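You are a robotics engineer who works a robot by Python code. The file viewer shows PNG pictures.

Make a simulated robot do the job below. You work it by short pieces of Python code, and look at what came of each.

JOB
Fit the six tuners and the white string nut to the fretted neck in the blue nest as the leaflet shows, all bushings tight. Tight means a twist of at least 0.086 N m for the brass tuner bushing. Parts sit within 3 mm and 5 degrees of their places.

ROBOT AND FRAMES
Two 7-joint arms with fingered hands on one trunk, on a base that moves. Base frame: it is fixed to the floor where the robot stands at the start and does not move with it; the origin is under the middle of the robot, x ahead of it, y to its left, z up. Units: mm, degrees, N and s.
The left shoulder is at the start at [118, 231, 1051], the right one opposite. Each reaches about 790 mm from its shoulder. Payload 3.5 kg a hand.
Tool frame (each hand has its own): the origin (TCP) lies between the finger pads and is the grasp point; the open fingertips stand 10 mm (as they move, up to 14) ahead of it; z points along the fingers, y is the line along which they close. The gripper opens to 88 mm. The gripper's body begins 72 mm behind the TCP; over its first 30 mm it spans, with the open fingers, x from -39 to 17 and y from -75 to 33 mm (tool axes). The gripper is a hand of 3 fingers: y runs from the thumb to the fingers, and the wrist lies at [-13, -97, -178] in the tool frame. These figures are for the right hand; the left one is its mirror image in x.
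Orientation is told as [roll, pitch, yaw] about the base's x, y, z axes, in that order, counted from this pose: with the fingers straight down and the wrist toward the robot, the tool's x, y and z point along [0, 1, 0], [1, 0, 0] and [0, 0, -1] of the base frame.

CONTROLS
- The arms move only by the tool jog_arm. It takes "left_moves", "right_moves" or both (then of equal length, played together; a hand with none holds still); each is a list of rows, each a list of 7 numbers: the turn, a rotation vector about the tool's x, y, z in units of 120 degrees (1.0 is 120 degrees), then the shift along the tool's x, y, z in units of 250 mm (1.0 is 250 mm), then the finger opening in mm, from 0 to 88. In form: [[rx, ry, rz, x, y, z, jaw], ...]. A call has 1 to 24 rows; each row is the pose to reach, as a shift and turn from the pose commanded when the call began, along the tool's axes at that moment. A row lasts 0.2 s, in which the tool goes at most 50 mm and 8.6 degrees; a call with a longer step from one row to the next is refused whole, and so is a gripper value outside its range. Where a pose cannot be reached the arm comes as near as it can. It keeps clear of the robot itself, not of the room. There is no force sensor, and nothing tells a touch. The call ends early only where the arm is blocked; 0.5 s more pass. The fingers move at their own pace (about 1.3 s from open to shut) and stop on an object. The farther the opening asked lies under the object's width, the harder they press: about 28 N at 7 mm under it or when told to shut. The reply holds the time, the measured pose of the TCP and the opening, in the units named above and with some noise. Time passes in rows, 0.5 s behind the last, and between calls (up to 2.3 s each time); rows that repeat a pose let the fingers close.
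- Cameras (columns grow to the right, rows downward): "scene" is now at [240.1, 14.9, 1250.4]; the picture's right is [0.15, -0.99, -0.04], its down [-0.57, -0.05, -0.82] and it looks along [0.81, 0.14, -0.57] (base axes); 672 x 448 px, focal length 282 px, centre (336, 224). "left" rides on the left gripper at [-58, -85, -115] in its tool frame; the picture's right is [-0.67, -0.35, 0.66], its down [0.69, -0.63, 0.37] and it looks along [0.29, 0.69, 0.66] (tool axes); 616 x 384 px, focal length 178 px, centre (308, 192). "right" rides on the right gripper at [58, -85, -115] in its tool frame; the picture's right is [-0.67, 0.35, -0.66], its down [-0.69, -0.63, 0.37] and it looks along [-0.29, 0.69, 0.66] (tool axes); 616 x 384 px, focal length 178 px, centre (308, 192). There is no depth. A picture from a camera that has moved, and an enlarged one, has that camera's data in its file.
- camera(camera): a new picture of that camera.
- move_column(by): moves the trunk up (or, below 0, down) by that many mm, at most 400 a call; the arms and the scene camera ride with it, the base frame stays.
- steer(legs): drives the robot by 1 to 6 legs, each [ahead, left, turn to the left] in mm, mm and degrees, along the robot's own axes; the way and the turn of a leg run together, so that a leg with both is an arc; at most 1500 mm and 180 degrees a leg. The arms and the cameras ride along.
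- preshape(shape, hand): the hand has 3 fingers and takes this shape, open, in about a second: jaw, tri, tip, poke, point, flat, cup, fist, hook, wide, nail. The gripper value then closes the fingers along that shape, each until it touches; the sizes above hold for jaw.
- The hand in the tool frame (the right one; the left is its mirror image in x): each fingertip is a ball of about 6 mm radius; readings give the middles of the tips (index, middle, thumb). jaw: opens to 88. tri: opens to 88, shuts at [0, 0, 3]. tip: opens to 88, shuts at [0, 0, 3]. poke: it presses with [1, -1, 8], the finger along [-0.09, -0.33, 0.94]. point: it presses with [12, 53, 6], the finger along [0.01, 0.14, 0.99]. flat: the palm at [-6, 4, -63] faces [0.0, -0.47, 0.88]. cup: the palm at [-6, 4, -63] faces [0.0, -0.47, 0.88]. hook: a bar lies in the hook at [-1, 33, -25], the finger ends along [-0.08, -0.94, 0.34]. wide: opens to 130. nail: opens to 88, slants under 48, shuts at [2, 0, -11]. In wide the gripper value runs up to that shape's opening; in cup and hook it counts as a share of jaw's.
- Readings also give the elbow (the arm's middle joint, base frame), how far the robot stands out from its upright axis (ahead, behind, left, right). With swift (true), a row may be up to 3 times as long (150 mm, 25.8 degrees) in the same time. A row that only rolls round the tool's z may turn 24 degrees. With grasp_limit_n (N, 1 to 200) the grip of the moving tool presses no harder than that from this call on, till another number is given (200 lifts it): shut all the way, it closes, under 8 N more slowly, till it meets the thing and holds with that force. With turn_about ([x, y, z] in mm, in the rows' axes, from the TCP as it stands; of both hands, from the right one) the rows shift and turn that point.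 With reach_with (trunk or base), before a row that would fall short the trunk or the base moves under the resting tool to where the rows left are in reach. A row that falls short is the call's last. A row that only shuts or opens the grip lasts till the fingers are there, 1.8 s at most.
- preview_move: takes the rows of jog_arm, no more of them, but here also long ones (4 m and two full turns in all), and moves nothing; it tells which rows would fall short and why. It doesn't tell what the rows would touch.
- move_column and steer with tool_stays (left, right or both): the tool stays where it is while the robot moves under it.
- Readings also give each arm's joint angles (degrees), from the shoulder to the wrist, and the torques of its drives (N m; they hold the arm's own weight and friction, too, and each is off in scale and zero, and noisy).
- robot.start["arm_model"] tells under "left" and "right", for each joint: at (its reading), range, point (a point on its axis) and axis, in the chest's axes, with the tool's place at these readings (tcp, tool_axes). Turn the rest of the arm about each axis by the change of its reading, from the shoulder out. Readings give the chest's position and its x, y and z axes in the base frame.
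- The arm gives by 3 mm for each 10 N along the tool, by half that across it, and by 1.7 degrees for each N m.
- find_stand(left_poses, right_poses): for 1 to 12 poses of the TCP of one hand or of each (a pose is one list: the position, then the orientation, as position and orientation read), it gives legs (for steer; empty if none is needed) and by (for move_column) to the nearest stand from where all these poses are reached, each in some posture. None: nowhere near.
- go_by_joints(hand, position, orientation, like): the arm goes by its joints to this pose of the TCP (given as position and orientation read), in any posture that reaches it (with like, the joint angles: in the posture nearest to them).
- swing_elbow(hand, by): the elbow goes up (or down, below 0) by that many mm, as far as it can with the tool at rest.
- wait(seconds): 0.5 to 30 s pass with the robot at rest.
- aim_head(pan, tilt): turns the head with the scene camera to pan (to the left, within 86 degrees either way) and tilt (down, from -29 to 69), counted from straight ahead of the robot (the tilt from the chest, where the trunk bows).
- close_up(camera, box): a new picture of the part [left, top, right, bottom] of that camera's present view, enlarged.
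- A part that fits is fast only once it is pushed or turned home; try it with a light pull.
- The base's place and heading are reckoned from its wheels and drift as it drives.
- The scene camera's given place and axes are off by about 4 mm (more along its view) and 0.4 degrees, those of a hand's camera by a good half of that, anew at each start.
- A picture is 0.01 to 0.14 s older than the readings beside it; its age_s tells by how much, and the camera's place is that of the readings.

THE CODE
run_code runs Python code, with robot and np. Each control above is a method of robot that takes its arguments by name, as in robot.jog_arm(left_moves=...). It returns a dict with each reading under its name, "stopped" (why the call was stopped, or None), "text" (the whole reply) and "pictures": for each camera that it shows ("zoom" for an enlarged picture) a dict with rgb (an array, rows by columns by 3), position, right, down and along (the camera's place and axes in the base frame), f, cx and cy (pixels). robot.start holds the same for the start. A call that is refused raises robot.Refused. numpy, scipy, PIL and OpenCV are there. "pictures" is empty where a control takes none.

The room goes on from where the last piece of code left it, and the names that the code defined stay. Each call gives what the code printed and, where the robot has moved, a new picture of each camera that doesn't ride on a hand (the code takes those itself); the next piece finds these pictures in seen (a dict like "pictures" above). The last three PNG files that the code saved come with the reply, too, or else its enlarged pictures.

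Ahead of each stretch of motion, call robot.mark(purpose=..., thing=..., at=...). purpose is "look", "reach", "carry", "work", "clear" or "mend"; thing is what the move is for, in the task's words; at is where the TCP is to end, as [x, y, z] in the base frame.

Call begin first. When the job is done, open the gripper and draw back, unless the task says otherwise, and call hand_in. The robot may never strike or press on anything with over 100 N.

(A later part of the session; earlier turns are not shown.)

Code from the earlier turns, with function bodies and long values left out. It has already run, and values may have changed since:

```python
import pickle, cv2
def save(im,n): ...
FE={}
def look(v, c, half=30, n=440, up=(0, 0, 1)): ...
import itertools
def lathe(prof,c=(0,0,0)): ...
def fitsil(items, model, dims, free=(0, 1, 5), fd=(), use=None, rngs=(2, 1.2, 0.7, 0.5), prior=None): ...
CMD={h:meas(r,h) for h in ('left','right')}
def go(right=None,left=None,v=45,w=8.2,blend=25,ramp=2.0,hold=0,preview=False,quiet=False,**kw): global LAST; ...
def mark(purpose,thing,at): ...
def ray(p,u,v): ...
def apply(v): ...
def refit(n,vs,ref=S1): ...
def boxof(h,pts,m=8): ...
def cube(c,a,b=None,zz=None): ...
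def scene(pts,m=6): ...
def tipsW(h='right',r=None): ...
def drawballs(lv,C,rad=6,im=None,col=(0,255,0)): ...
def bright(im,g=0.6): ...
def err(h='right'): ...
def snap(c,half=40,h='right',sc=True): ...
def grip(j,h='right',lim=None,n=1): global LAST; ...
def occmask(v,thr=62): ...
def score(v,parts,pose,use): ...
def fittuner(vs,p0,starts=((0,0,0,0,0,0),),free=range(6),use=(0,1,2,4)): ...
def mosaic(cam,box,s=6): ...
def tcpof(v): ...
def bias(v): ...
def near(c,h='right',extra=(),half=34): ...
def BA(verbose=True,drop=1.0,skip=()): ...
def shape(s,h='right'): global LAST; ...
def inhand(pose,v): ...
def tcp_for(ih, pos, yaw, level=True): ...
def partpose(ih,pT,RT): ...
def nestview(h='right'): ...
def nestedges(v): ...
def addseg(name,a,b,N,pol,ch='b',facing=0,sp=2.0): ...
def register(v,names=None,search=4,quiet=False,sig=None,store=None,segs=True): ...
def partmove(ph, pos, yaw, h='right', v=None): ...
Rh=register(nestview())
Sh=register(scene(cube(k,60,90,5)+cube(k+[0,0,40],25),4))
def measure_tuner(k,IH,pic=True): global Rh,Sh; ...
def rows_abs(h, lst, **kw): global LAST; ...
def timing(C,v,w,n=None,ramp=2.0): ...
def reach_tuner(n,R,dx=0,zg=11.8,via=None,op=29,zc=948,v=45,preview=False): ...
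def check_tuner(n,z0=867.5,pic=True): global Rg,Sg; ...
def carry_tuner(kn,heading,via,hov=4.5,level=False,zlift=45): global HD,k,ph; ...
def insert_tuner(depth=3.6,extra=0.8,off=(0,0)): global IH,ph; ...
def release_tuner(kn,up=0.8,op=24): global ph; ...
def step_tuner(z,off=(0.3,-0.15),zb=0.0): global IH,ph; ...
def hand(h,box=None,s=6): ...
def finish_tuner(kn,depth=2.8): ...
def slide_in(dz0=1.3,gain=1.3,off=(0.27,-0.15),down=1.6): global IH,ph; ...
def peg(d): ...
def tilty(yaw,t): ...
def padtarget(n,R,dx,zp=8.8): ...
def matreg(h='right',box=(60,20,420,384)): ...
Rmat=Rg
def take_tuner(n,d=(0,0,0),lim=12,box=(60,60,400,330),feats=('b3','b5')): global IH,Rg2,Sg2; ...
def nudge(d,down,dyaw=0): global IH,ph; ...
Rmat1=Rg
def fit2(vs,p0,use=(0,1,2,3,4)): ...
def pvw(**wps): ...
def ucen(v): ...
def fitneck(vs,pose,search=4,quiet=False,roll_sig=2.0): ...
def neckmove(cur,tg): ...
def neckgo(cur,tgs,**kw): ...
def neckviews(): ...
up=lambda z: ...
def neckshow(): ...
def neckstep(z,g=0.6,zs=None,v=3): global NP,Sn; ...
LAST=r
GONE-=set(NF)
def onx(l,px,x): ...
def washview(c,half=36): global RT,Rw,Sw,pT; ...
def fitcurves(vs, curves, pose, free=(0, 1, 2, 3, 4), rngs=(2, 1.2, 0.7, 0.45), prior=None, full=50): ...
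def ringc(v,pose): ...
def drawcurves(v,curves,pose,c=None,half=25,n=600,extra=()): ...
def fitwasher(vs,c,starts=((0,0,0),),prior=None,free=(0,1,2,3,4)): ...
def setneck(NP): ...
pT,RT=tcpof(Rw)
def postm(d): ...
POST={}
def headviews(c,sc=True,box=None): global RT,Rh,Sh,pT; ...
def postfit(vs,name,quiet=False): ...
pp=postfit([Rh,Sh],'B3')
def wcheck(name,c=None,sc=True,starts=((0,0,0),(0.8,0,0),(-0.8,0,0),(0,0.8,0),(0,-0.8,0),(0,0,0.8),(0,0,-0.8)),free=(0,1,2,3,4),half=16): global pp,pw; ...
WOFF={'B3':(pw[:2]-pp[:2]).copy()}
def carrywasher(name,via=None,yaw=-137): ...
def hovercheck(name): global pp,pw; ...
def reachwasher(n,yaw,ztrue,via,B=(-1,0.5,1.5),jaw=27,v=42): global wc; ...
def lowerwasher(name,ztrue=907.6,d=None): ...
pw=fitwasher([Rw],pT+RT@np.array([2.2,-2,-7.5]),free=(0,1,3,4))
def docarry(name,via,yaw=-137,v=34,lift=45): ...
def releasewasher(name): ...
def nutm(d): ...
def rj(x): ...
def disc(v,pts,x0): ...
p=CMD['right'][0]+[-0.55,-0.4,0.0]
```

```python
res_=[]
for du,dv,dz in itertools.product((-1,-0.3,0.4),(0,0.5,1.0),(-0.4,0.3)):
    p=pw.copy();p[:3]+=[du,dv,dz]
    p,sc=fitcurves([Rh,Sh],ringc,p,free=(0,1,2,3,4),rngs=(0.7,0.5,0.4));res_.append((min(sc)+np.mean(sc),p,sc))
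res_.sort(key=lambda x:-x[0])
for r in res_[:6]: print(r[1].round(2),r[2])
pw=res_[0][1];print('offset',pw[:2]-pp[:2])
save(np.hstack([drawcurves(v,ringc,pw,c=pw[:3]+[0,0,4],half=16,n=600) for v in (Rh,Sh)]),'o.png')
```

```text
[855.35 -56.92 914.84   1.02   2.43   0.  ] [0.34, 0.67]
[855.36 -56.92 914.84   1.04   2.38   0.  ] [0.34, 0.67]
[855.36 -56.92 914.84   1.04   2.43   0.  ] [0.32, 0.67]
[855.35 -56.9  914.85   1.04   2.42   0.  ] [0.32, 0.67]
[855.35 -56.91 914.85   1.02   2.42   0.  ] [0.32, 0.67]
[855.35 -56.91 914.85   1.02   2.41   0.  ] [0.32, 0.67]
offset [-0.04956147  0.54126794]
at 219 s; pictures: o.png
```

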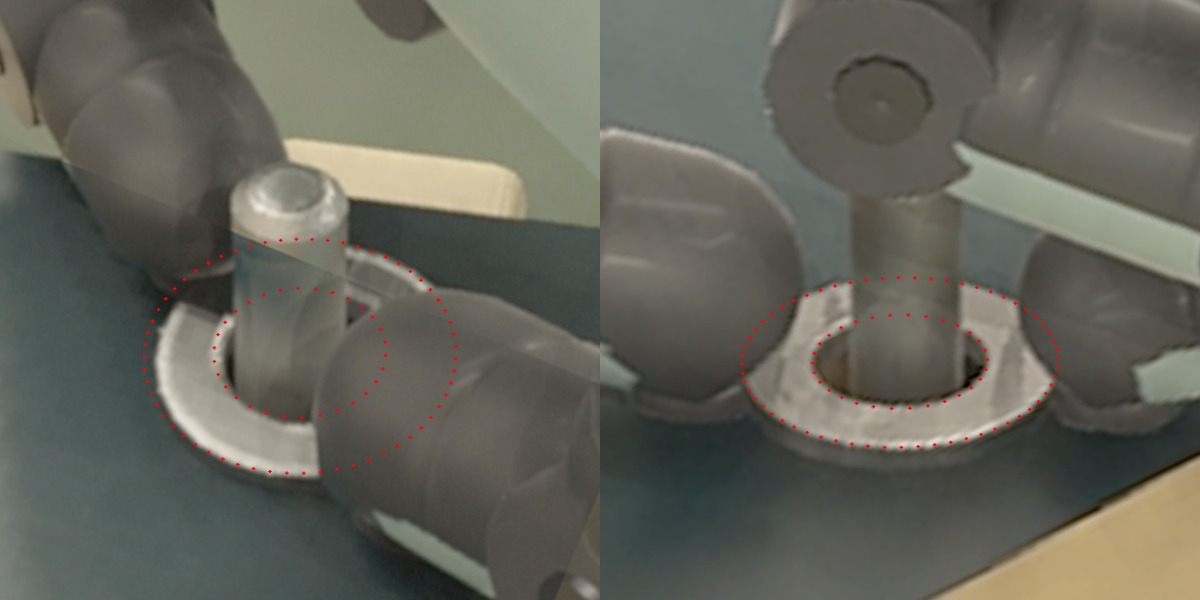

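```python
def offs(name,vs=None):
    A=[];b=[];ims=[]
    for v in (vs or (Rh,Sh)):
        r_=np.cross(pw[:3]-v['position'],[0,0,1]);r_/=np.linalg.norm(r_)
        pm=lambda d:[lathe([(3.0,-9),(3.0,-1.2),(1.8,0)])]
        q=fitsil([(pp.copy(),[v])],pm,{},free=(0,1),rngs=(1.0,0.6,0.4))[0][0]
        out=[]
        for s_ in (-0.5,0,0.5):
            p=pw.copy();p[:3]+=s_*r_
            p,sc=fitcurves([v],ringc,p,free=(0,1),rngs=(0.9,0.6,0.4));out.append((sc[0],p))
        sc,p=max(out,key=lambda x:x[0])
        A.append(r_[:2]);b.append((p[:3]-q[:3])@r_);ims.append(drawcurves(v,ringc,p,c=pw[:3]+[0,0,4],half=16,n=600))
    o=np.linalg.solve(np.array(A),np.array(b));print('lateral',np.round(b,2),'-> offset',o.round(2));save(np.hstack(ims),'o.png');return o
o=offs('F2')
```

```text
lateral [ 1.19 -0.35] -> offset [-0.66  1.09]
at 219 s; pictures: o.png
```

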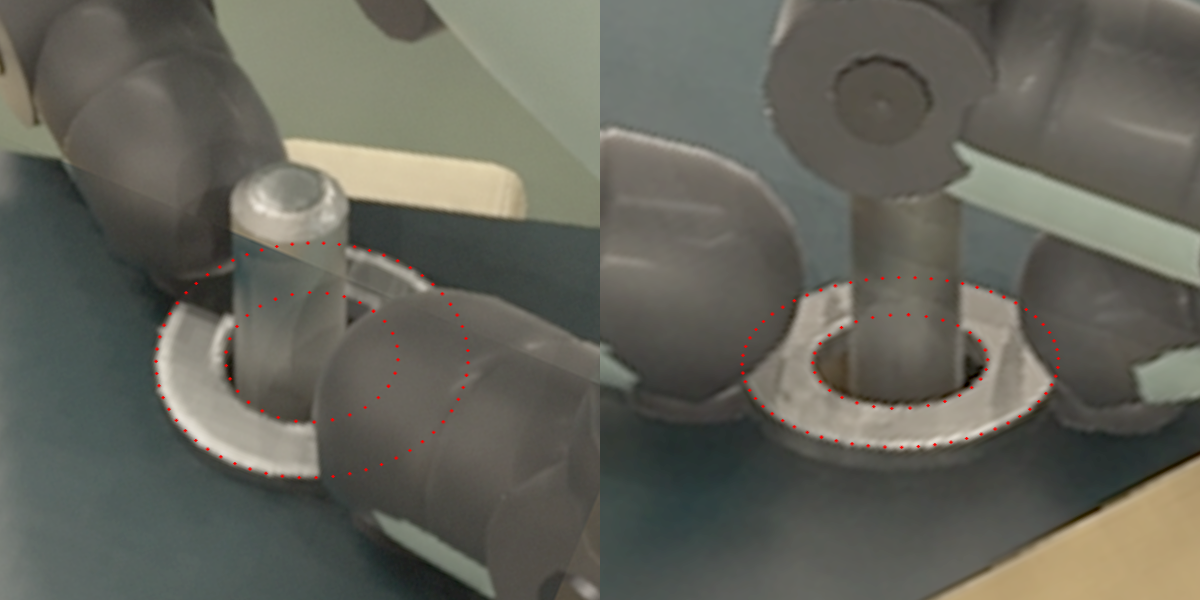

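```python
p=CMD['right'][0]+[0.35,-0.8,0.1]
rows_abs('right',[(p,None,0)])
wcheck('F2',np.r_[855.6,-57.4,915.0]);o=offs('F2')
```

```text
right t 219.0 p [852.08 -57.64 907.2 ] yaw -137.1 err [-1.61  1.16  1.12] [-0.07 -0.07 -0.05] open 9.1 
reg right 0 98 / 119 dv [-1.07  1.22 -0.14  0.01 -0.01  0.02] med 0.000 0.028 sd [0.11 0.26 0.24]
bias [[-2.74, 1.98, 0.91], [-0.06, -0.08, -0.03]]
reg scene 4 74 / 118 dv [ 0.31 -0.04  0.46 -0.01  0.06  0.01] med 0.038 0.072 sd [0.21 0.19 0.27]
post F2 [855.53 -57.43 927.15] 0.054
washer [855.15 -56.71 914.85   2.84   0.54] [0.32, 0.67]
offset [-0.38  0.73] tcp [850.95 -56.82 906.99] inhand [ 2.8  -3.15 -7.86]
lateral [ 1.3  -0.22] -> offset [-0.93  1.15]
at 219 s; pictures: scene, o.png
```

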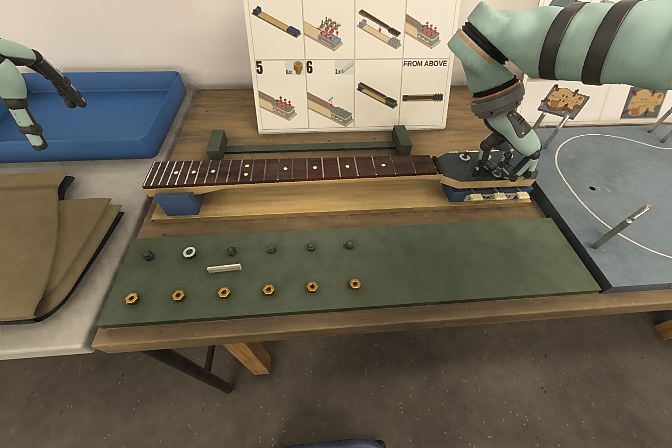

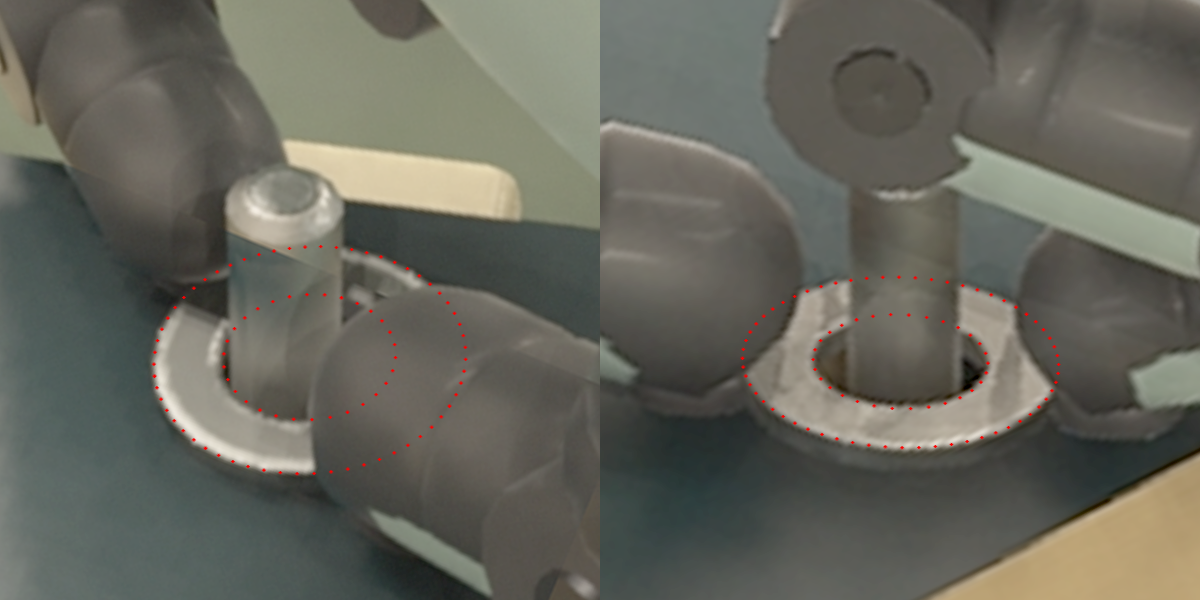

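```python
p=CMD['right'][0]+[0.15,0.0,0.7]
rows_abs('right',[(p,None,0)])
wcheck('F2',np.r_[855.6,-57.4,915.3]);o=offs('F2')
```

```text
right t 219.3 p [852.14 -57.93 907.2 ] yaw -137.1 err [-1.7   0.87  0.42] [-0.07 -0.07 -0.05] open 9.1 
reg right 0 98 / 114 dv [-1.    1.27 -0.09  0.01 -0.01  0.02] med 0.000 0.026 sd [0.11 0.26 0.24]
bias [[-2.78, 1.79, 0.27], [-0.07, -0.08, -0.03]]
reg scene 4 86 / 122 dv [ 0.29  0.01  0.49 -0.01  0.06  0.01] med 0.038 0.083 sd [0.21 0.19 0.27]
post F2 [855.55 -57.43 927.18] 0.049
washer [855.22 -56.91 914.87   3.07   0.53] [0.3, 0.67]
offset [-0.32  0.52] tcp [851.06 -57.01 907.04] inhand [ 2.78 -3.12 -7.82]
lateral [ 1.08 -0.13] -> offset [-0.83  0.95]
at 219 s; pictures: scene, o.png
```

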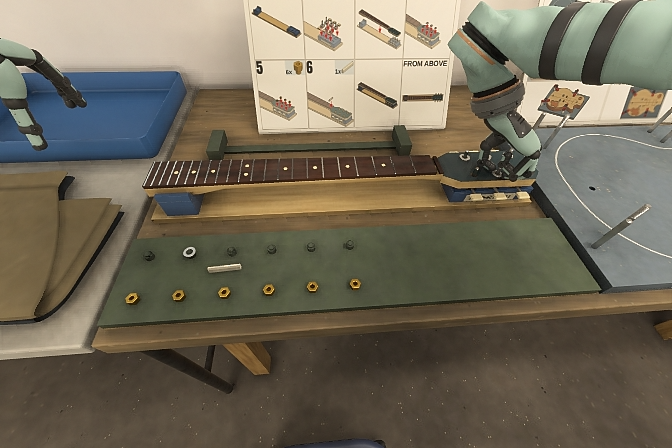

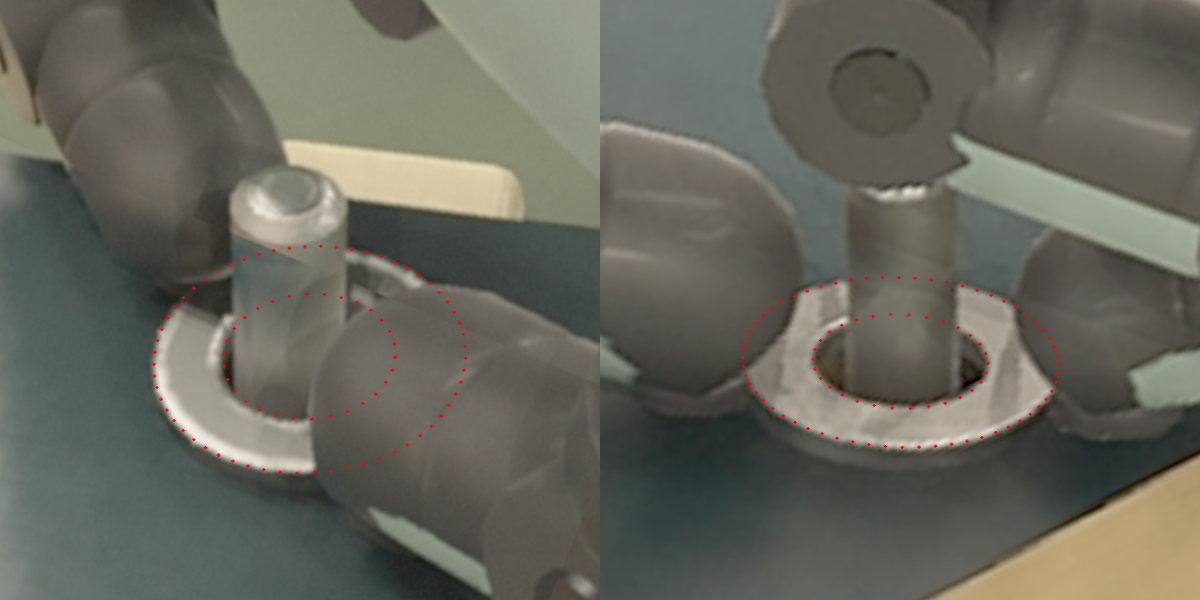

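```python
p=CMD['right'][0]+[0.4,-0.5,0.2]
rows_abs('right',[(p,None,0)])
wcheck('F2',np.r_[855.6,-57.4,915.3]);o=offs('F2')
```

```text
right t 219.7 p [851.65 -58.02 908.4 ] yaw -137.1 err [-2.59  1.27  1.42] [-0.07 -0.07 -0.05] open 8.8 
reg right 0 94 / 115 dv [-1.11  0.68 -0.73 -0.   -0.02  0.02] med 0.000 0.025 sd [0.11 0.26 0.24]
bias [[-2.81, 1.7, 0.65], [-0.08, -0.09, -0.03]]
reg scene 4 80 / 121 dv [ 0.28  0.07  0.51 -0.01  0.06  0.01] med 0.036 0.074 sd [0.21 0.19 0.27]
post F2 [855.58 -57.47 927.24] 0.059
washer [855.47 -57.56 915.35   4.59  -0.03] [0.29, 0.65]
offset [-0.11 -0.09] tcp [851.43 -57.6  907.63] inhand [ 2.74 -2.98 -7.72]
lateral [0.43 0.17] -> offset [-0.61  0.33]
at 220 s; pictures: scene, o.png
```

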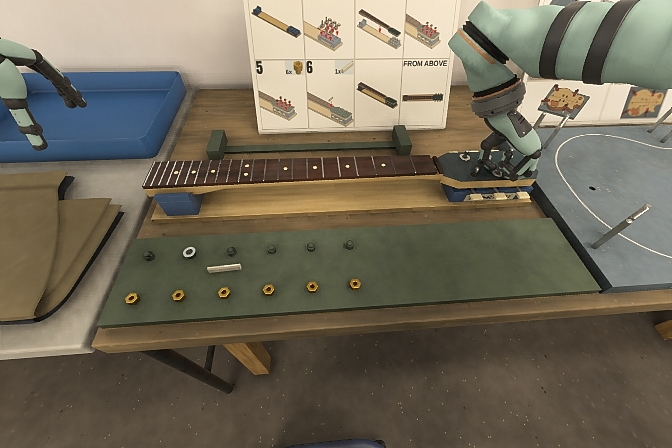

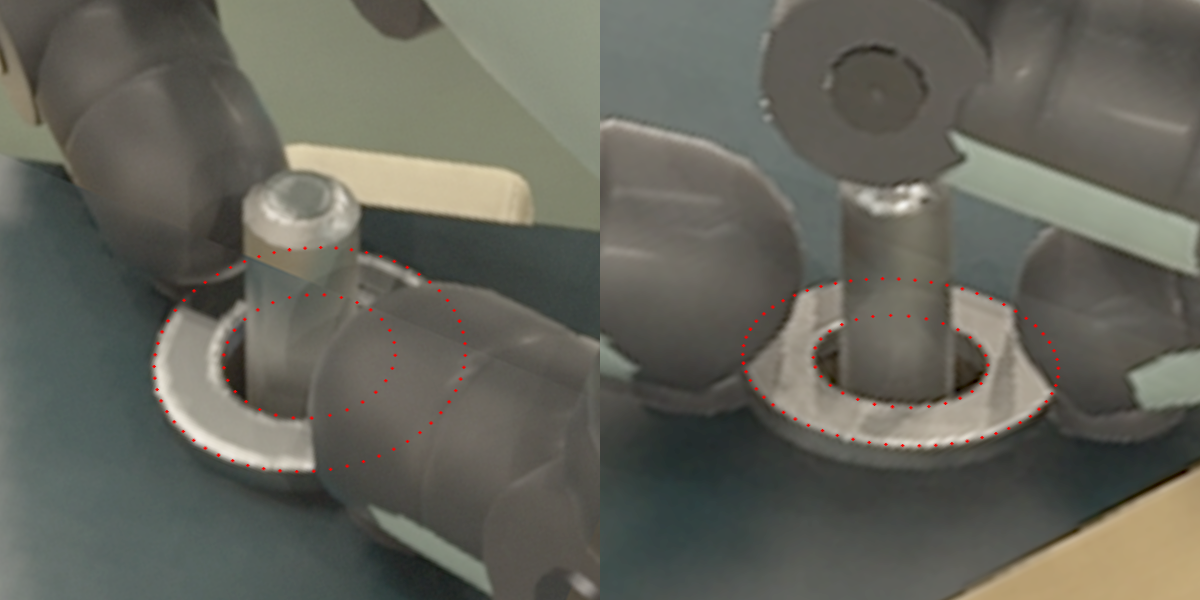

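```python
ok=releasewasher('F2');o=offs('F2');print(ok)
p0=CMD['right'][0].copy();wc=np.array(FE['w2'][1],float)
for y in (-15,-10,-5,0):
    t=wc+[0,0,-8]
    print(y,pvw(right=[(p0+[0,0,40],None,27),(np.array([805,140,946.]),-85,27),(t+[0,0,30],y,27),(t,y,27)]))
```

```text
right t 220.9 p [852.69 -58.13 907.3 ] yaw -137.1 err [-1.55  1.17  0.32] [-0.07 -0.07 -0.05] open 24.7 
[[1.8, 17.9, -10.1], [-6.8, -2.6, -41.1], [0.5, -18.3, -10.4]]
reg right 0 100 / 117 dv [-1.2   0.31  0.53 -0.    0.01  0.03] med 0.000 0.022 sd [0.1  0.26 0.24]
bias [[-2.49, 1.21, 0.28], [-0.08, -0.05, -0.02]]
reg scene 4 79 / 107 dv [ 0.35 -0.07  0.46 -0.    0.06  0.01] med 0.035 0.096 sd [0.21 0.19 0.27]
post F2 [855.54 -57.4  927.16] 0.054
washer [855.81 -58.09 914.36   0.     0.  ] [0.38, 0.85]
offset [ 0.27 -0.68] tcp [851.75 -58.09 907.26] inhand [ 2.78 -2.97 -7.1 ]
lateral [-0.32  0.35] -> offset [-0.14 -0.35]
False
-15 (21, "right hand would fall short: row 18 (row 18: the arm would meet the robot's body; short by 28.0 mm and 6.0 degrees; another posture of the arm reaches the last pose; with reach_with the robot looks for a place from which the rows are in reach)")
-10 (21, 'every row is in reach')
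-5 (22, 'every row is in reach')
0 (22, 'every row is in reach')
at 221 s; pictures: scene, o.png
```

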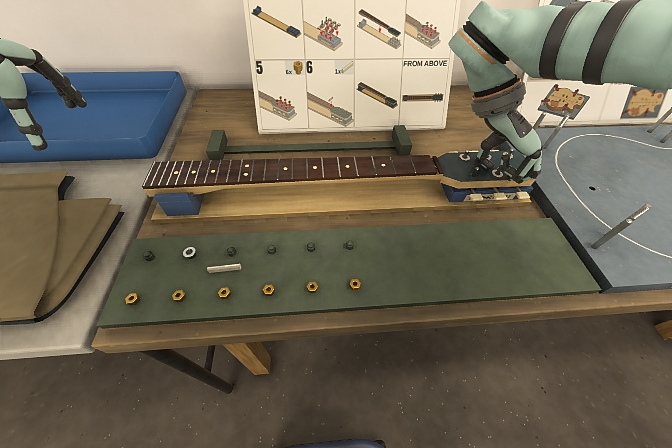

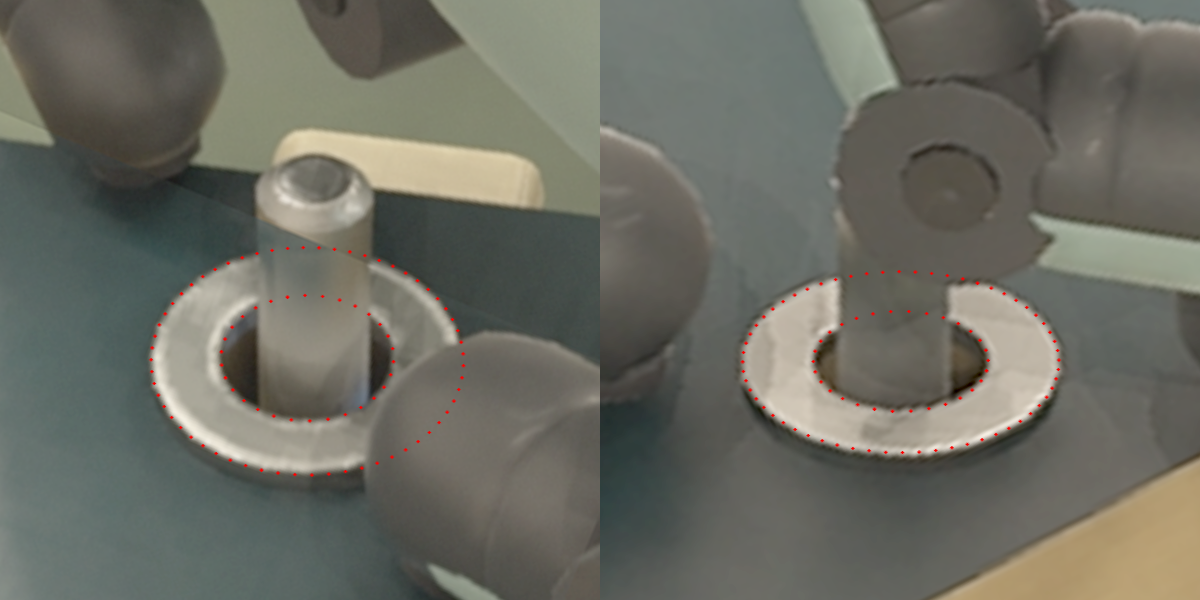

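```python
WOFF['F2']=o
reachwasher('w2',-2,870.6,[((805,140,946),-85)],B=(-0.8,0,1.2),v=46)
```

```text
right t 225.8 p [755.82 427.62 870.9 ] yaw -2.2 err [-3.09  0.21  1.5 ] [ 0.    0.1  -0.25] open 26.1 
reg right 7 0 / 0 dv [ 0.11 -0.03  0.03 -0.07 -0.08  0.09] med 0.029 0.000 sd [0.05 0.11 0.12]
tcp [756.94 427.77 871.11] bias [-1.96  0.36  1.71]
reg scene 5 0 / 0 dv [-0.04 -0.04  0.08  0.01  0.   -0.  ] med 0.003 0.000 sd [0.27 0.25 0.19]
washer in tool [ 1.07 -0.33 -5.96]
at 226 s; pictures: scene, o2.png
```

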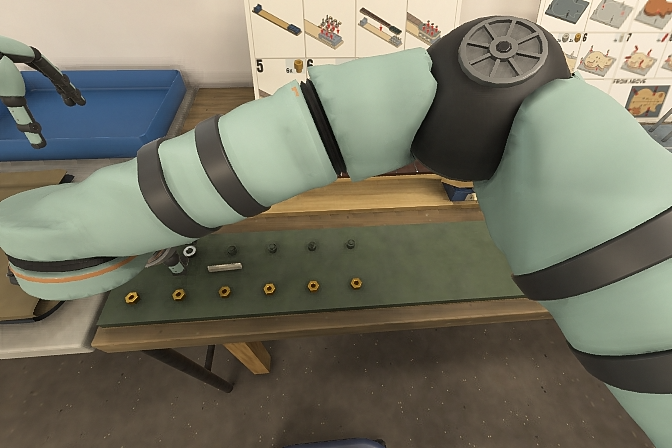

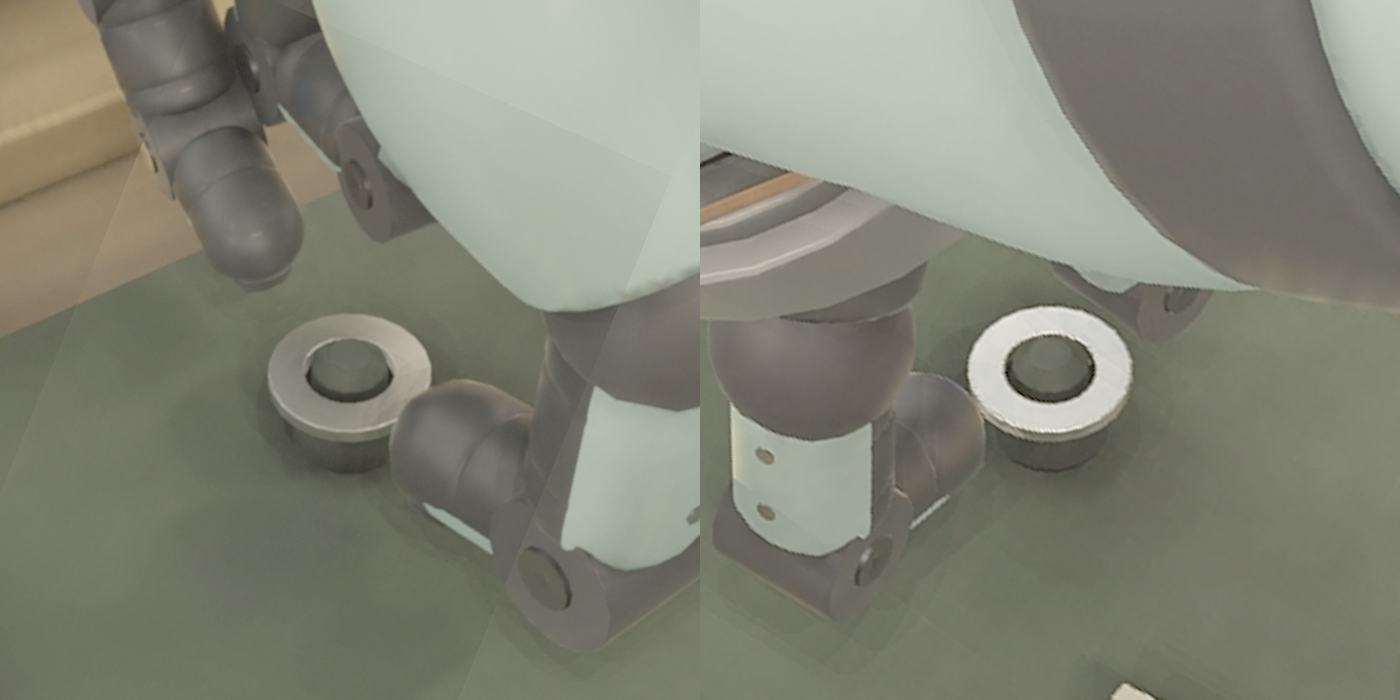

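```python
p=CMD['right'][0]+[1.0,-0.5,-1.2]
mark('reach','washer',p)
rows_abs('right',[(p,None,24)])
grip(0,lim=5)
GONE.add('w2')
LV=washview(wc,half=25);print('washer in tool',(RT.T@(wc-pT)).round(2))
```

```text
right t 226.3 p [757.91 427.31 870.9 ] yaw -2.2 err [-1.99  0.4   2.7 ] [ 0.    0.1  -0.25] open 24.6 
right t 227.6 p [758.05 427.13 871.4 ] yaw -2.2 err [-1.86  0.22  3.2 ] [ 0.    0.1  -0.25] open 10.6 
[[3.0, 10.3, -9.9], [-7.0, -2.9, -42.4], [2.0, -12.9, -11.3]]
reg right 6 0 / 0 dv [ 0.24  0.34 -0.54 -0.02 -0.09  0.05] med 0.016 0.000 sd [0.06 0.11 0.13]
tcp [757.9  426.92 870.15] bias [-2.01  0.01  1.95]
reg scene 4 0 / 0 dv [-0.04 -0.02  0.13  0.   -0.    0.  ] med 0.010 0.000 sd [0.29 0.31 0.19]
washer in tool [ 1.89 -1.31 -6.92]
at 228 s; pictures: scene, o2.png
```

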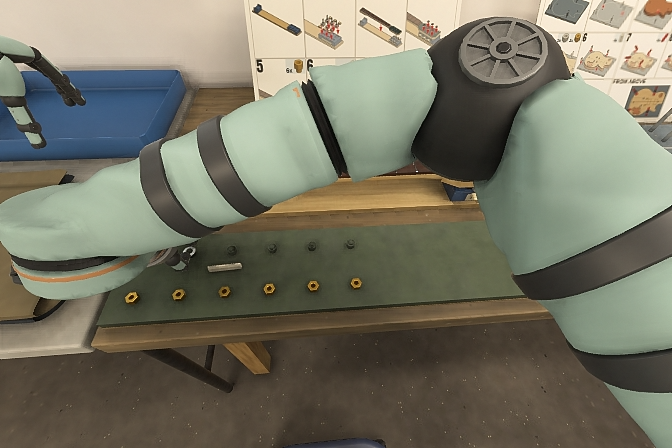

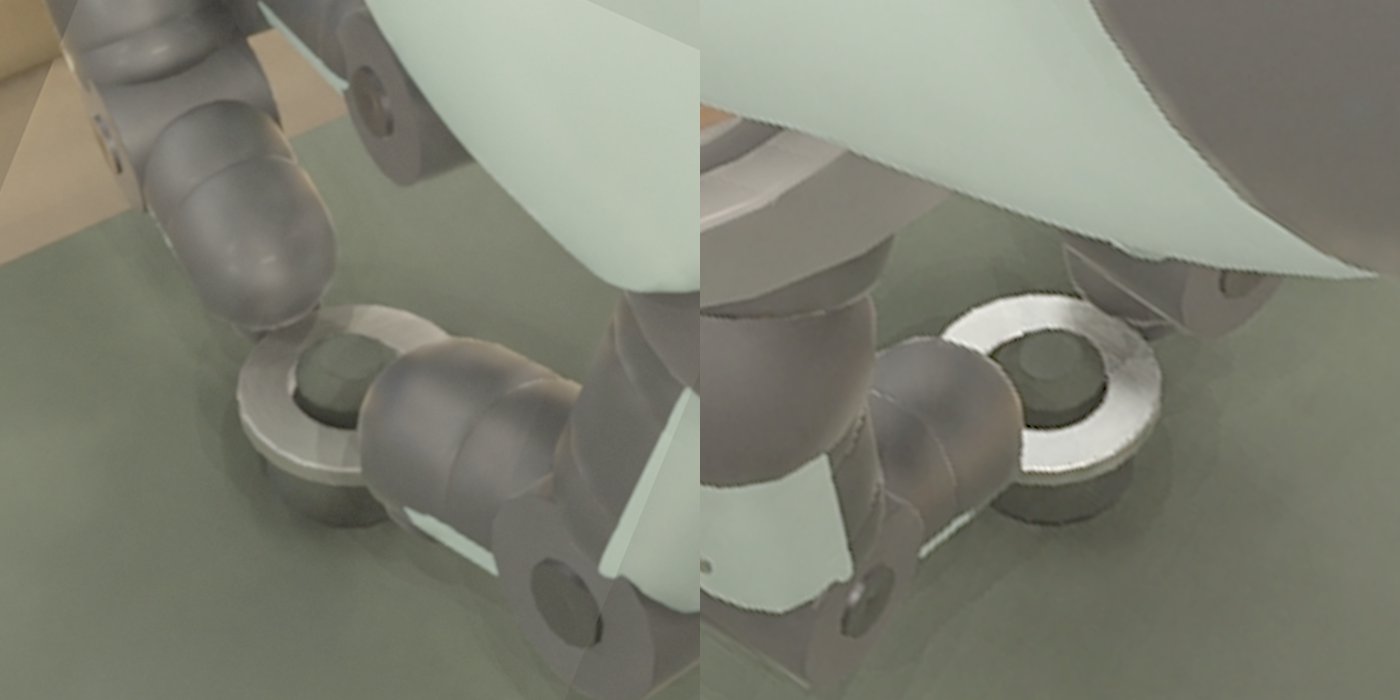

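```python
BH=np.array([-1.9,0.1,1.5]);INH=np.array([2.7,-3.0,-7.7])
docarry('F1',[((780,290,935),-38),((815,100,946),-103)],lift=35,v=42)
```

```text
right t 232.4 p [853.05 -17.03 925.5 ] yaw -137.1 err [-0.68  0.93  1.2 ] [ 0.   -0.   -0.05] open 10.5 
reg right 0 99 / 106 dv [-1.31 -0.16 -0.88 -0.01 -0.    0.06] med 0.000 0.026 sd [0.14 0.23 0.24]
bias [[-1.79, 0.16, 0.72], [-0.01, -0.0, 0.01]]
reg scene 3 75 / 111 dv [ 0.12  0.13  0.44 -0.03  0.05 -0.01] med 0.029 0.042 sd [0.2  0.22 0.3 ]
post F1 [855.35 -17.62 927.12] 0.065
washer [856.51 -18.37 933.32  -2.57  -1.25] [0.32, 0.8]
offset [ 1.16 -0.75] tcp [851.94 -17.8  925.02] inhand [ 3.53 -2.95 -8.3 ]
at 232 s; pictures: scene, o.png
```

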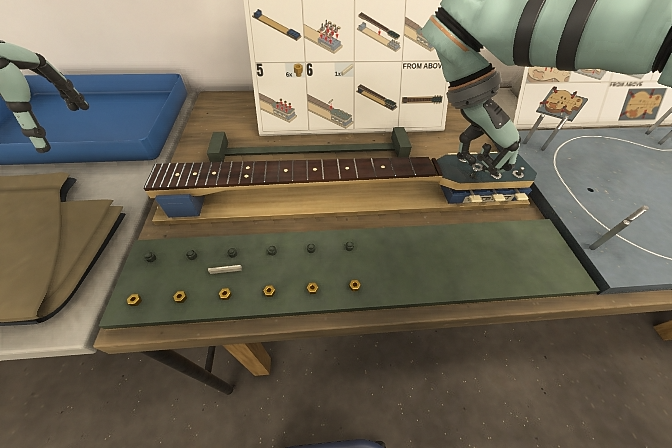

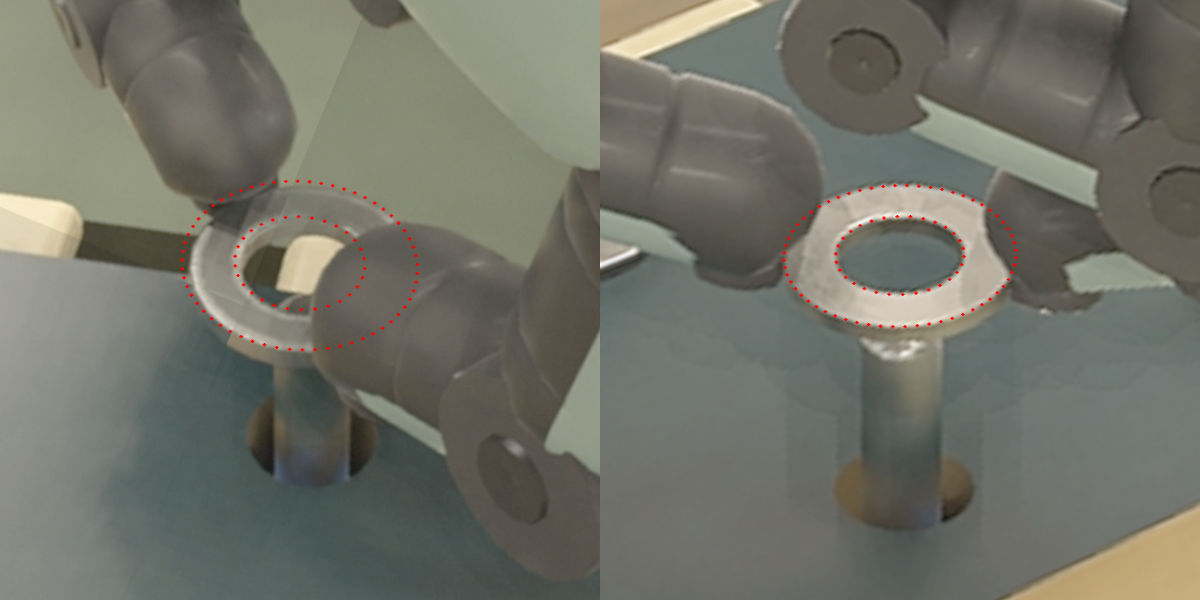

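```python
o=offs('F1')
lowerwasher('F1',d=-0.5*o,ztrue=907.7);o=offs('F1')
```

```text
lateral [-0.29 -0.14] -> offset [ 0.49 -0.2 ]
right t 233.7 p [852.51 -18.45 907.6 ] yaw -136.8 err [-0.98 -0.59  0.62] [ 0.14 -0.15  0.15] open 10.5 
reg right 0 98 / 119 dv [-1.75  1.02  0.51 -0.03  0.03 -0.04] med 0.000 0.024 sd [0.11 0.22 0.24]
bias [[-2.45, 0.72, 1.15], [0.11, -0.12, 0.11]]
reg scene 3 70 / 103 dv [ 0.15  0.15  0.42 -0.03  0.04 -0.01] med 0.026 0.049 sd [0.2  0.22 0.3 ]
post F1 [855.43 -17.65 927.25] 0.059
washer [855.43 -17.61 916.15  -2.59  -1.46] [0.33, 0.68]
offset [-0.01  0.04] tcp [851.05 -17.14 908.13] inhand [ 3.34 -2.9  -8.01]
lateral [0.45 0.01] -> offset [-0.47  0.36]
at 234 s; pictures: scene, o.png
```

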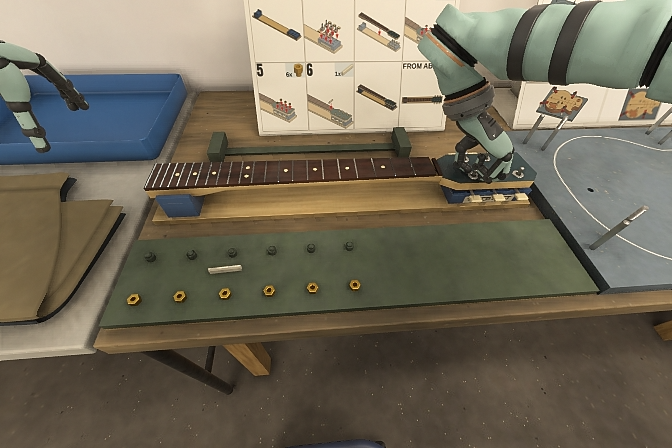

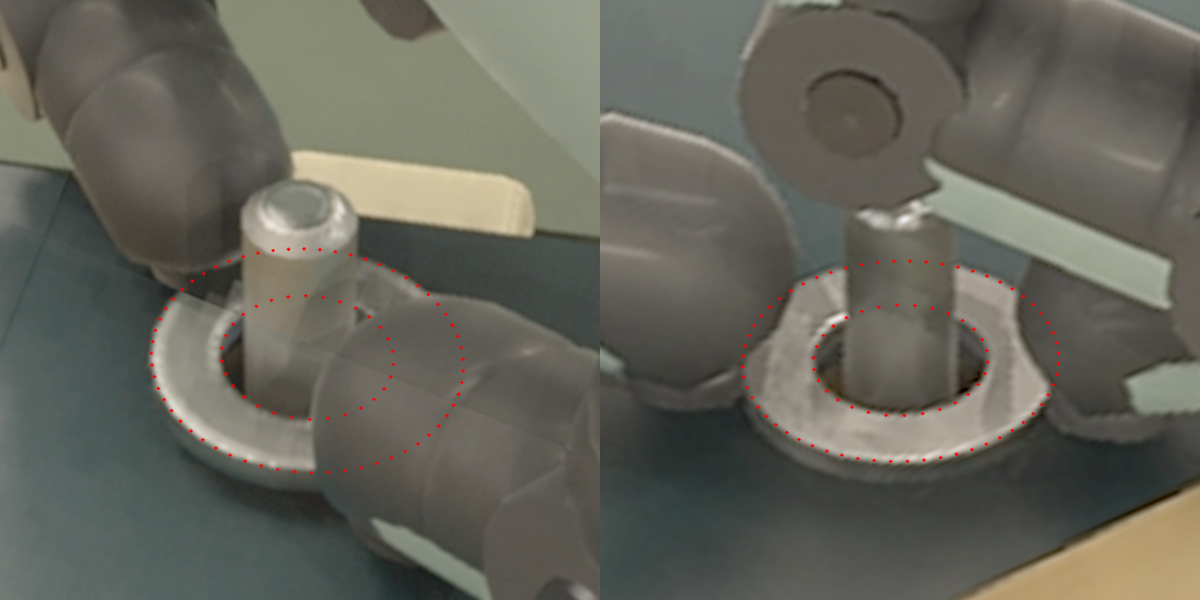

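```python
p=CMD['right'][0]+[0.1,-0.1,-0.7]
rows_abs('right',[(p,None,0)])
ok=releasewasher('F1');o=offs('F1');WOFF['F1']=o;print(WOFF)
```

```text
right t 234.1 p [853.   -18.87 907.1 ] yaw -137.0 err [-0.59 -0.91  0.82] [ 0.06 -0.21  0.05] open 10.5 
right t 235.4 p [851.03 -18.13 907.2 ] yaw -137.0 err [-2.57 -0.17  0.92] [ 0.06 -0.21  0.05] open 23.5 
[[2.1, 17.8, -10.3], [-6.7, -2.5, -40.2], [0.8, -18.7, -10.9]]
reg right 0 102 / 118 dv [-1.51  0.91 -0.27  0.01  0.01  0.03] med 0.000 0.030 sd [0.11 0.22 0.24]
bias [[-2.08, 0.37, 1.42], [0.07, -0.21, 0.08]]
reg scene 3 58 / 91 dv [ 0.17  0.17  0.48 -0.03  0.05 -0.01] med 0.024 0.059 sd [0.2  0.22 0.3 ]
post F1 [855.42 -17.7  927.22] 0.064
washer [856.15 -17.77 914.35   0.     0.  ] [0.4, 0.83]
offset [ 0.73 -0.07] tcp [851.51 -17.58 907.7 ] inhand [ 3.31 -3.28 -6.64]
lateral [ 0.12 -0.34] -> offset [0.32 0.18]
{'B3': array([0.43591486, 0.12355108]), 'B2': array([0.1100562 , 0.22606176]), 'B1': array([-0.44734552, -0.29891407]), 'F3': array([0.19842902, 0.22533591]), 'F2': array([-0.14097884, -0.35085809]), 'F1': array([0.31664104, 0.18466633])}
at 235 s; pictures: scene, o.png
```

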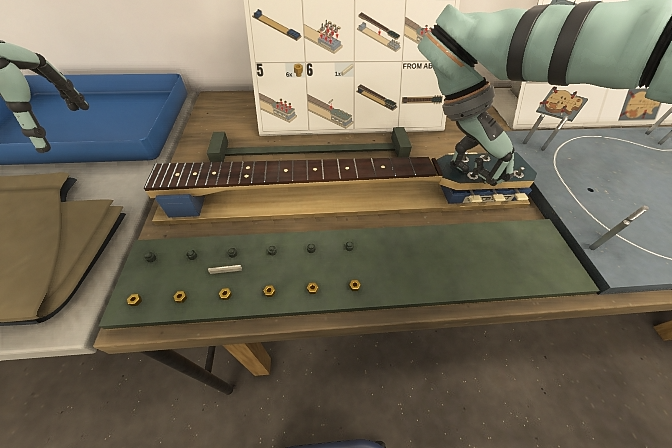

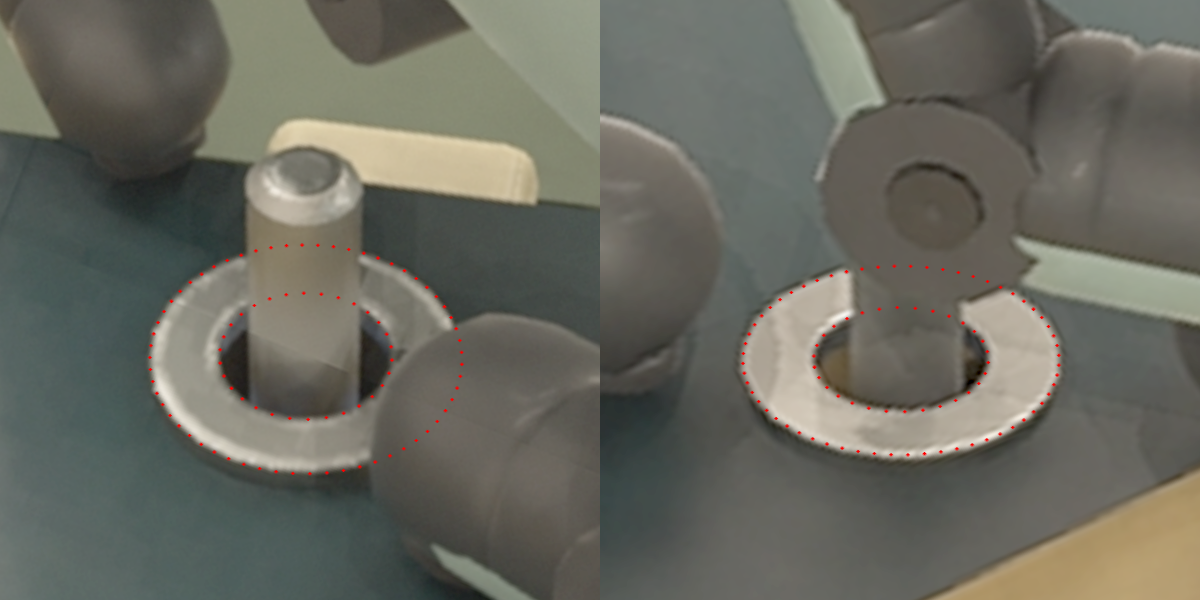

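```python
z=robot.close_up(camera='scene',box=[255,58,365,132])['pictures']['zoom']
im1=cv2.resize(z['rgb'],(1200,int(1200*z['rgb'].shape[0]/z['rgb'].shape[1])),interpolation=cv2.INTER_CUBIC)
Sb=register(scene(cube(FE['b6'][1],14)+cube(FE['b1'][1],14),3))
ims=[bright(look(v,FE[n][1]+[0,0,-3],13,400)['rgb'],0.6) for v,n in ((Sb,'b6'),(Rmat,'b3'),(Rmat1,'b2'))]
save(np.vstack([im1,np.hstack(ims)]),'o.png')
print({n:FE[n][1].round(2) for n in FE if n[0]=='b'})
```

```text
reg scene 6 0 / 0 dv [-0.05 -0.07  0.19  0.01 -0.    0.  ] med 0.007 0.000 sd [0.29 0.24 0.19]
{'b1': array([691.6 , 486.71, 875.29]), 'b2': array([691.75, 428.75, 875.29]), 'b3': array([691.9 , 370.8 , 875.29]), 'b4': array([692.07, 312.84, 875.29]), 'b5': array([692.21, 254.86, 875.29]), 'b6': array([692.32, 196.91, 875.29])}
at 235 s; pictures: o.png
```

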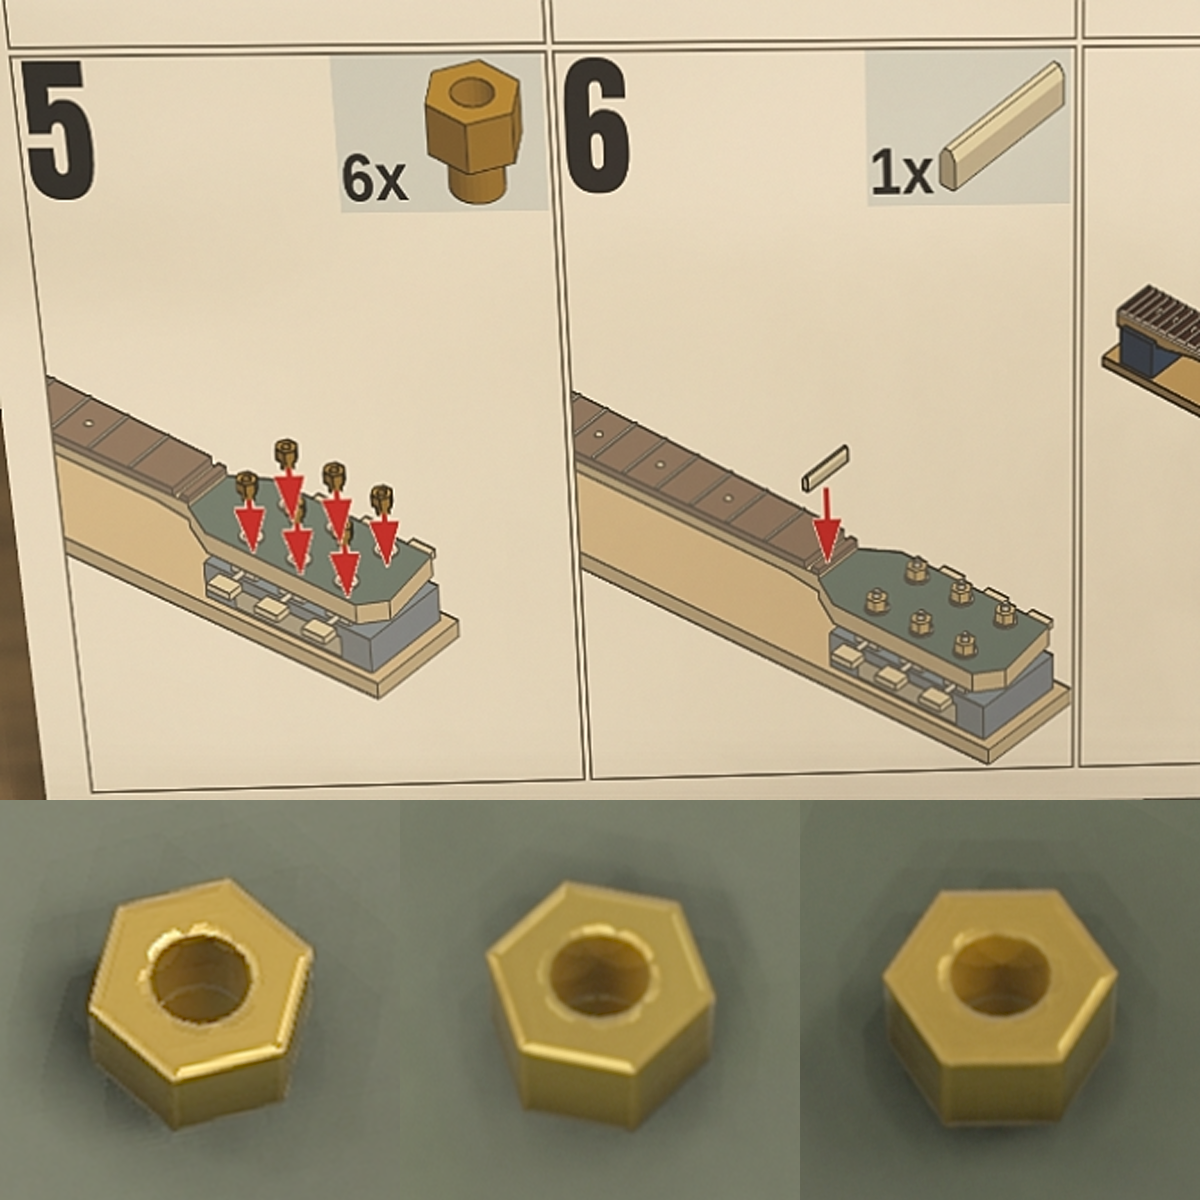

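```python
p0=CMD['right'][0].copy()
for n in POST:
    t=np.r_[POST[n][:2]+[1.5,0],922.]
    out=[]
    for y in (0,10,20,30,40):
        r=pvw(right=[(t+[0,0,20],-137,27),(t,-100,27),(t,-40,27),(t,y,27)])[1];out.append((y,'ok' if 'every' in r else 'X'))
    for y in (-150,-160,-170,-180):
        r=pvw(right=[(t+[0,0,20],-137,27),(t,-137,27),(t,y,27)])[1];out.append((y,'ok' if 'every' in r else 'X'))
    print(n,out)
for n in ('b6','b5','b4','b3','b2','b1'):
    t=FE[n][1]+[1,0,-0.5];out=[]
    for y in (-120,-60,0,60):
        r=pvw(right=[(p0+[0,0,40],None,27),((p0+t)/2+[0,0,55],(y-137)/2,27),(t+[0,0,35],y,27),(t,y,27)])[1];out.append((y,'ok' if 'every' in r else 'X'))
    print(n,out)
print(LAST['right_joint_angles'] if 'right_joint_angles' in LAST else LAST.keys())
print([(j['range']) for j in robot.start['arm_model']['right']['joints']] if 'joints' in robot.start['arm_model']['right'] else robot.start['arm_model']['right'])
```

```text
B1 [(0, 'ok'), (10, 'ok'), (20, 'ok'), (30, 'X'), (40, 'X'), (-150, 'ok'), (-160, 'ok'), (-170, 'ok'), (-180, 'ok')]
B2 [(0, 'ok'), (10, 'ok'), (20, 'ok'), (30, 'X'), (40, 'X'), (-150, 'ok'), (-160, 'ok'), (-170, 'ok'), (-180, 'ok')]
B3 [(0, 'ok'), (10, 'ok'), (20, 'X'), (30, 'X'), (40, 'X'), (-150, 'ok'), (-160, 'ok'), (-170, 'ok'), (-180, 'X')]
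F1 [(0, 'ok'), (10, 'ok'), (20, 'ok'), (30, 'ok'), (40, 'X'), (-150, 'ok'), (-160, 'ok'), (-170, 'ok'), (-180, 'ok')]
F2 [(0, 'ok'), (10, 'ok'), (20, 'ok'), (30, 'X'), (40, 'X'), (-150, 'ok'), (-160, 'ok'), (-170, 'ok'), (-180, 'ok')]
F3 [(0, 'ok'), (10, 'ok'), (20, 'X'), (30, 'X'), (40, 'X'), (-150, 'ok'), (-160, 'ok'), (-170, 'ok'), (-180, 'ok')]
b6 [(-120, 'ok'), (-60, 'ok'), (0, 'ok'), (60, 'ok')]
b5 [(-120, 'ok'), (-60, 'ok'), (0, 'ok'), (60, 'X')]
b4 [(-120, 'ok'), (-60, 'ok'), (0, 'ok'), (60, 'X')]
b3 [(-120, 'X'), (-60, 'X'), (0, 'ok'), (60, 'X')]
b2 [(-120, 'X'), (-60, 'X'), (0, 'X'), (60, 'X')]
b1 [(-120, 'X'), (-60, 'X'), (0, 'X'), (60, 'X')]
dict_keys(['stopped', 'text', 'time', 'left_position', 'left_orientation', 'left_opening', 'left_shape', 'left_fingertips', 'left_joint angles', 'left_joint torques', 'left_elbow', 'right_position', 'right_orientation', 'right_opening', 'right_shape', 'right_fingertips', 'right_joint angles', 'right_joint torques', 'right_elbow', "right joints allow a turn about the tool's z of", 'trunk travel left (down, up)', 'robot x, y, heading', 'stands out', 'chest position', 'chest axes', 'head pan, tilt', 'pictures'])
{'at': [145.16, 70.04, -72.75, 108.0, -120.22, 121.51, -150.51], 'range': [[-66.0, 170.0], [-23.0, 147.0], [-147.0, 147.0], [2.0, 144.0], [-164.0, 164.0], [-164.0, 164.0], [-172.0, 172.0]], 'point': [[35.9, -173.5, 0.3], [47.2, -230.1, 35.0], [78.1, -285.7, 99.1], [155.8, -392.7, 265.8], [173.6, -316.9, 321.8], [188.0, -134.7, 388.1], [232.4, -134.7, 355.5]], 'axis': [[-0.001, -0.9555, 0.2951], [0.8227, -0.1685, -0.5429], [0.3425, -0.6153, 0.71], [-0.9203, -0.0675, 0.3854], [0.0741, 0.9371, 0.341], [0.1507, 0.7544, -0.6389], [0.8059, 0.0005, -0.5921]], 'slides': [False, False, False, False, False, False, False], 'tcp':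 [331.9, -121.9, 245.6], 'tool_axes': [[0.0, 1.0, 0.0009], [0.9578, -0.0003, 0.2873], [0.2873, 0.0009, -0.9579]]}
at 235 s; pictures: scene
```

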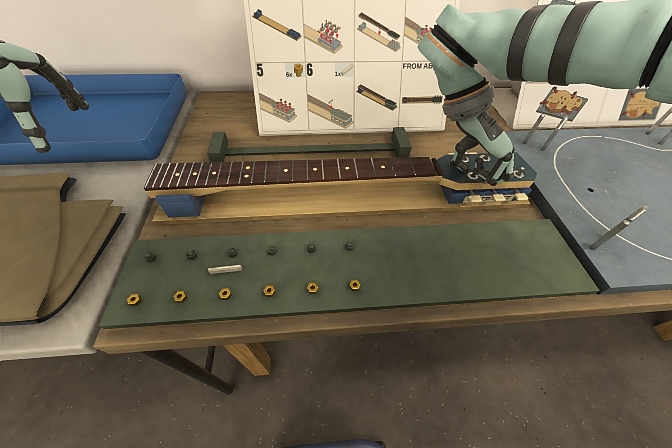

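```python
p0=CMD['right'][0].copy();bc=FE['b6'][1].copy();B=np.array([-1.4,0,1.7])
tc=np.r_[bc[:2],879.5]-B
mark('reach','brass tuner bushing',tc-[0,0,3])
go(right=[(p0+[0,0,42],None,27),(np.array([770,90,946.]),-98,35),(tc+[0,0,32],-60,44)],v=44,blend=20,ramp=0.5)
shape('tri')
go(right=[(tc+[0,0,14],None,45),(tc,None,27)],v=9,blend=5,ramp=0.5,hold=1)
print(LAST['right_fingertips'])
wc=bc;LV=washview(wc,half=30);print('bushing in tool',(RT.T@(wc-pT)).round(2))
```

```text
right t 238.7 p [692.32 196.84 910.4 ] yaw -60.0 err [-1.4  -0.07  0.6 ] [-0.09 -0.05  0.05] open 42.9 
right t 239.6 p [692.72 196.92 910.3 ] yaw -60.0 err [-1.01  0.01  0.5 ] [-0.14  0.04  0.05] open 79.7 
right t 241.2 p [690.13 197.13 877.8 ] yaw -60.0 err [-3.6   0.22  0.  ] [-0.14  0.04  0.05] open 33.5 
[[7.2, 22.8, 3.9], [-6.8, 21.7, 3.0], [0.0, -23.5, 2.9]]
reg right 3 80 / 82 dv [ 0.35  0.15  0.63 -0.02 -0.06  0.  ] med 0.009 0.012 sd [0.1  0.05 0.11]
tcp [691.43 197.04 878.79] bias [-2.3   0.13  0.99]
register: nothing found
bushing in tool [0.71 0.56 3.5 ]
at 241 s; pictures: scene, o2.png
```

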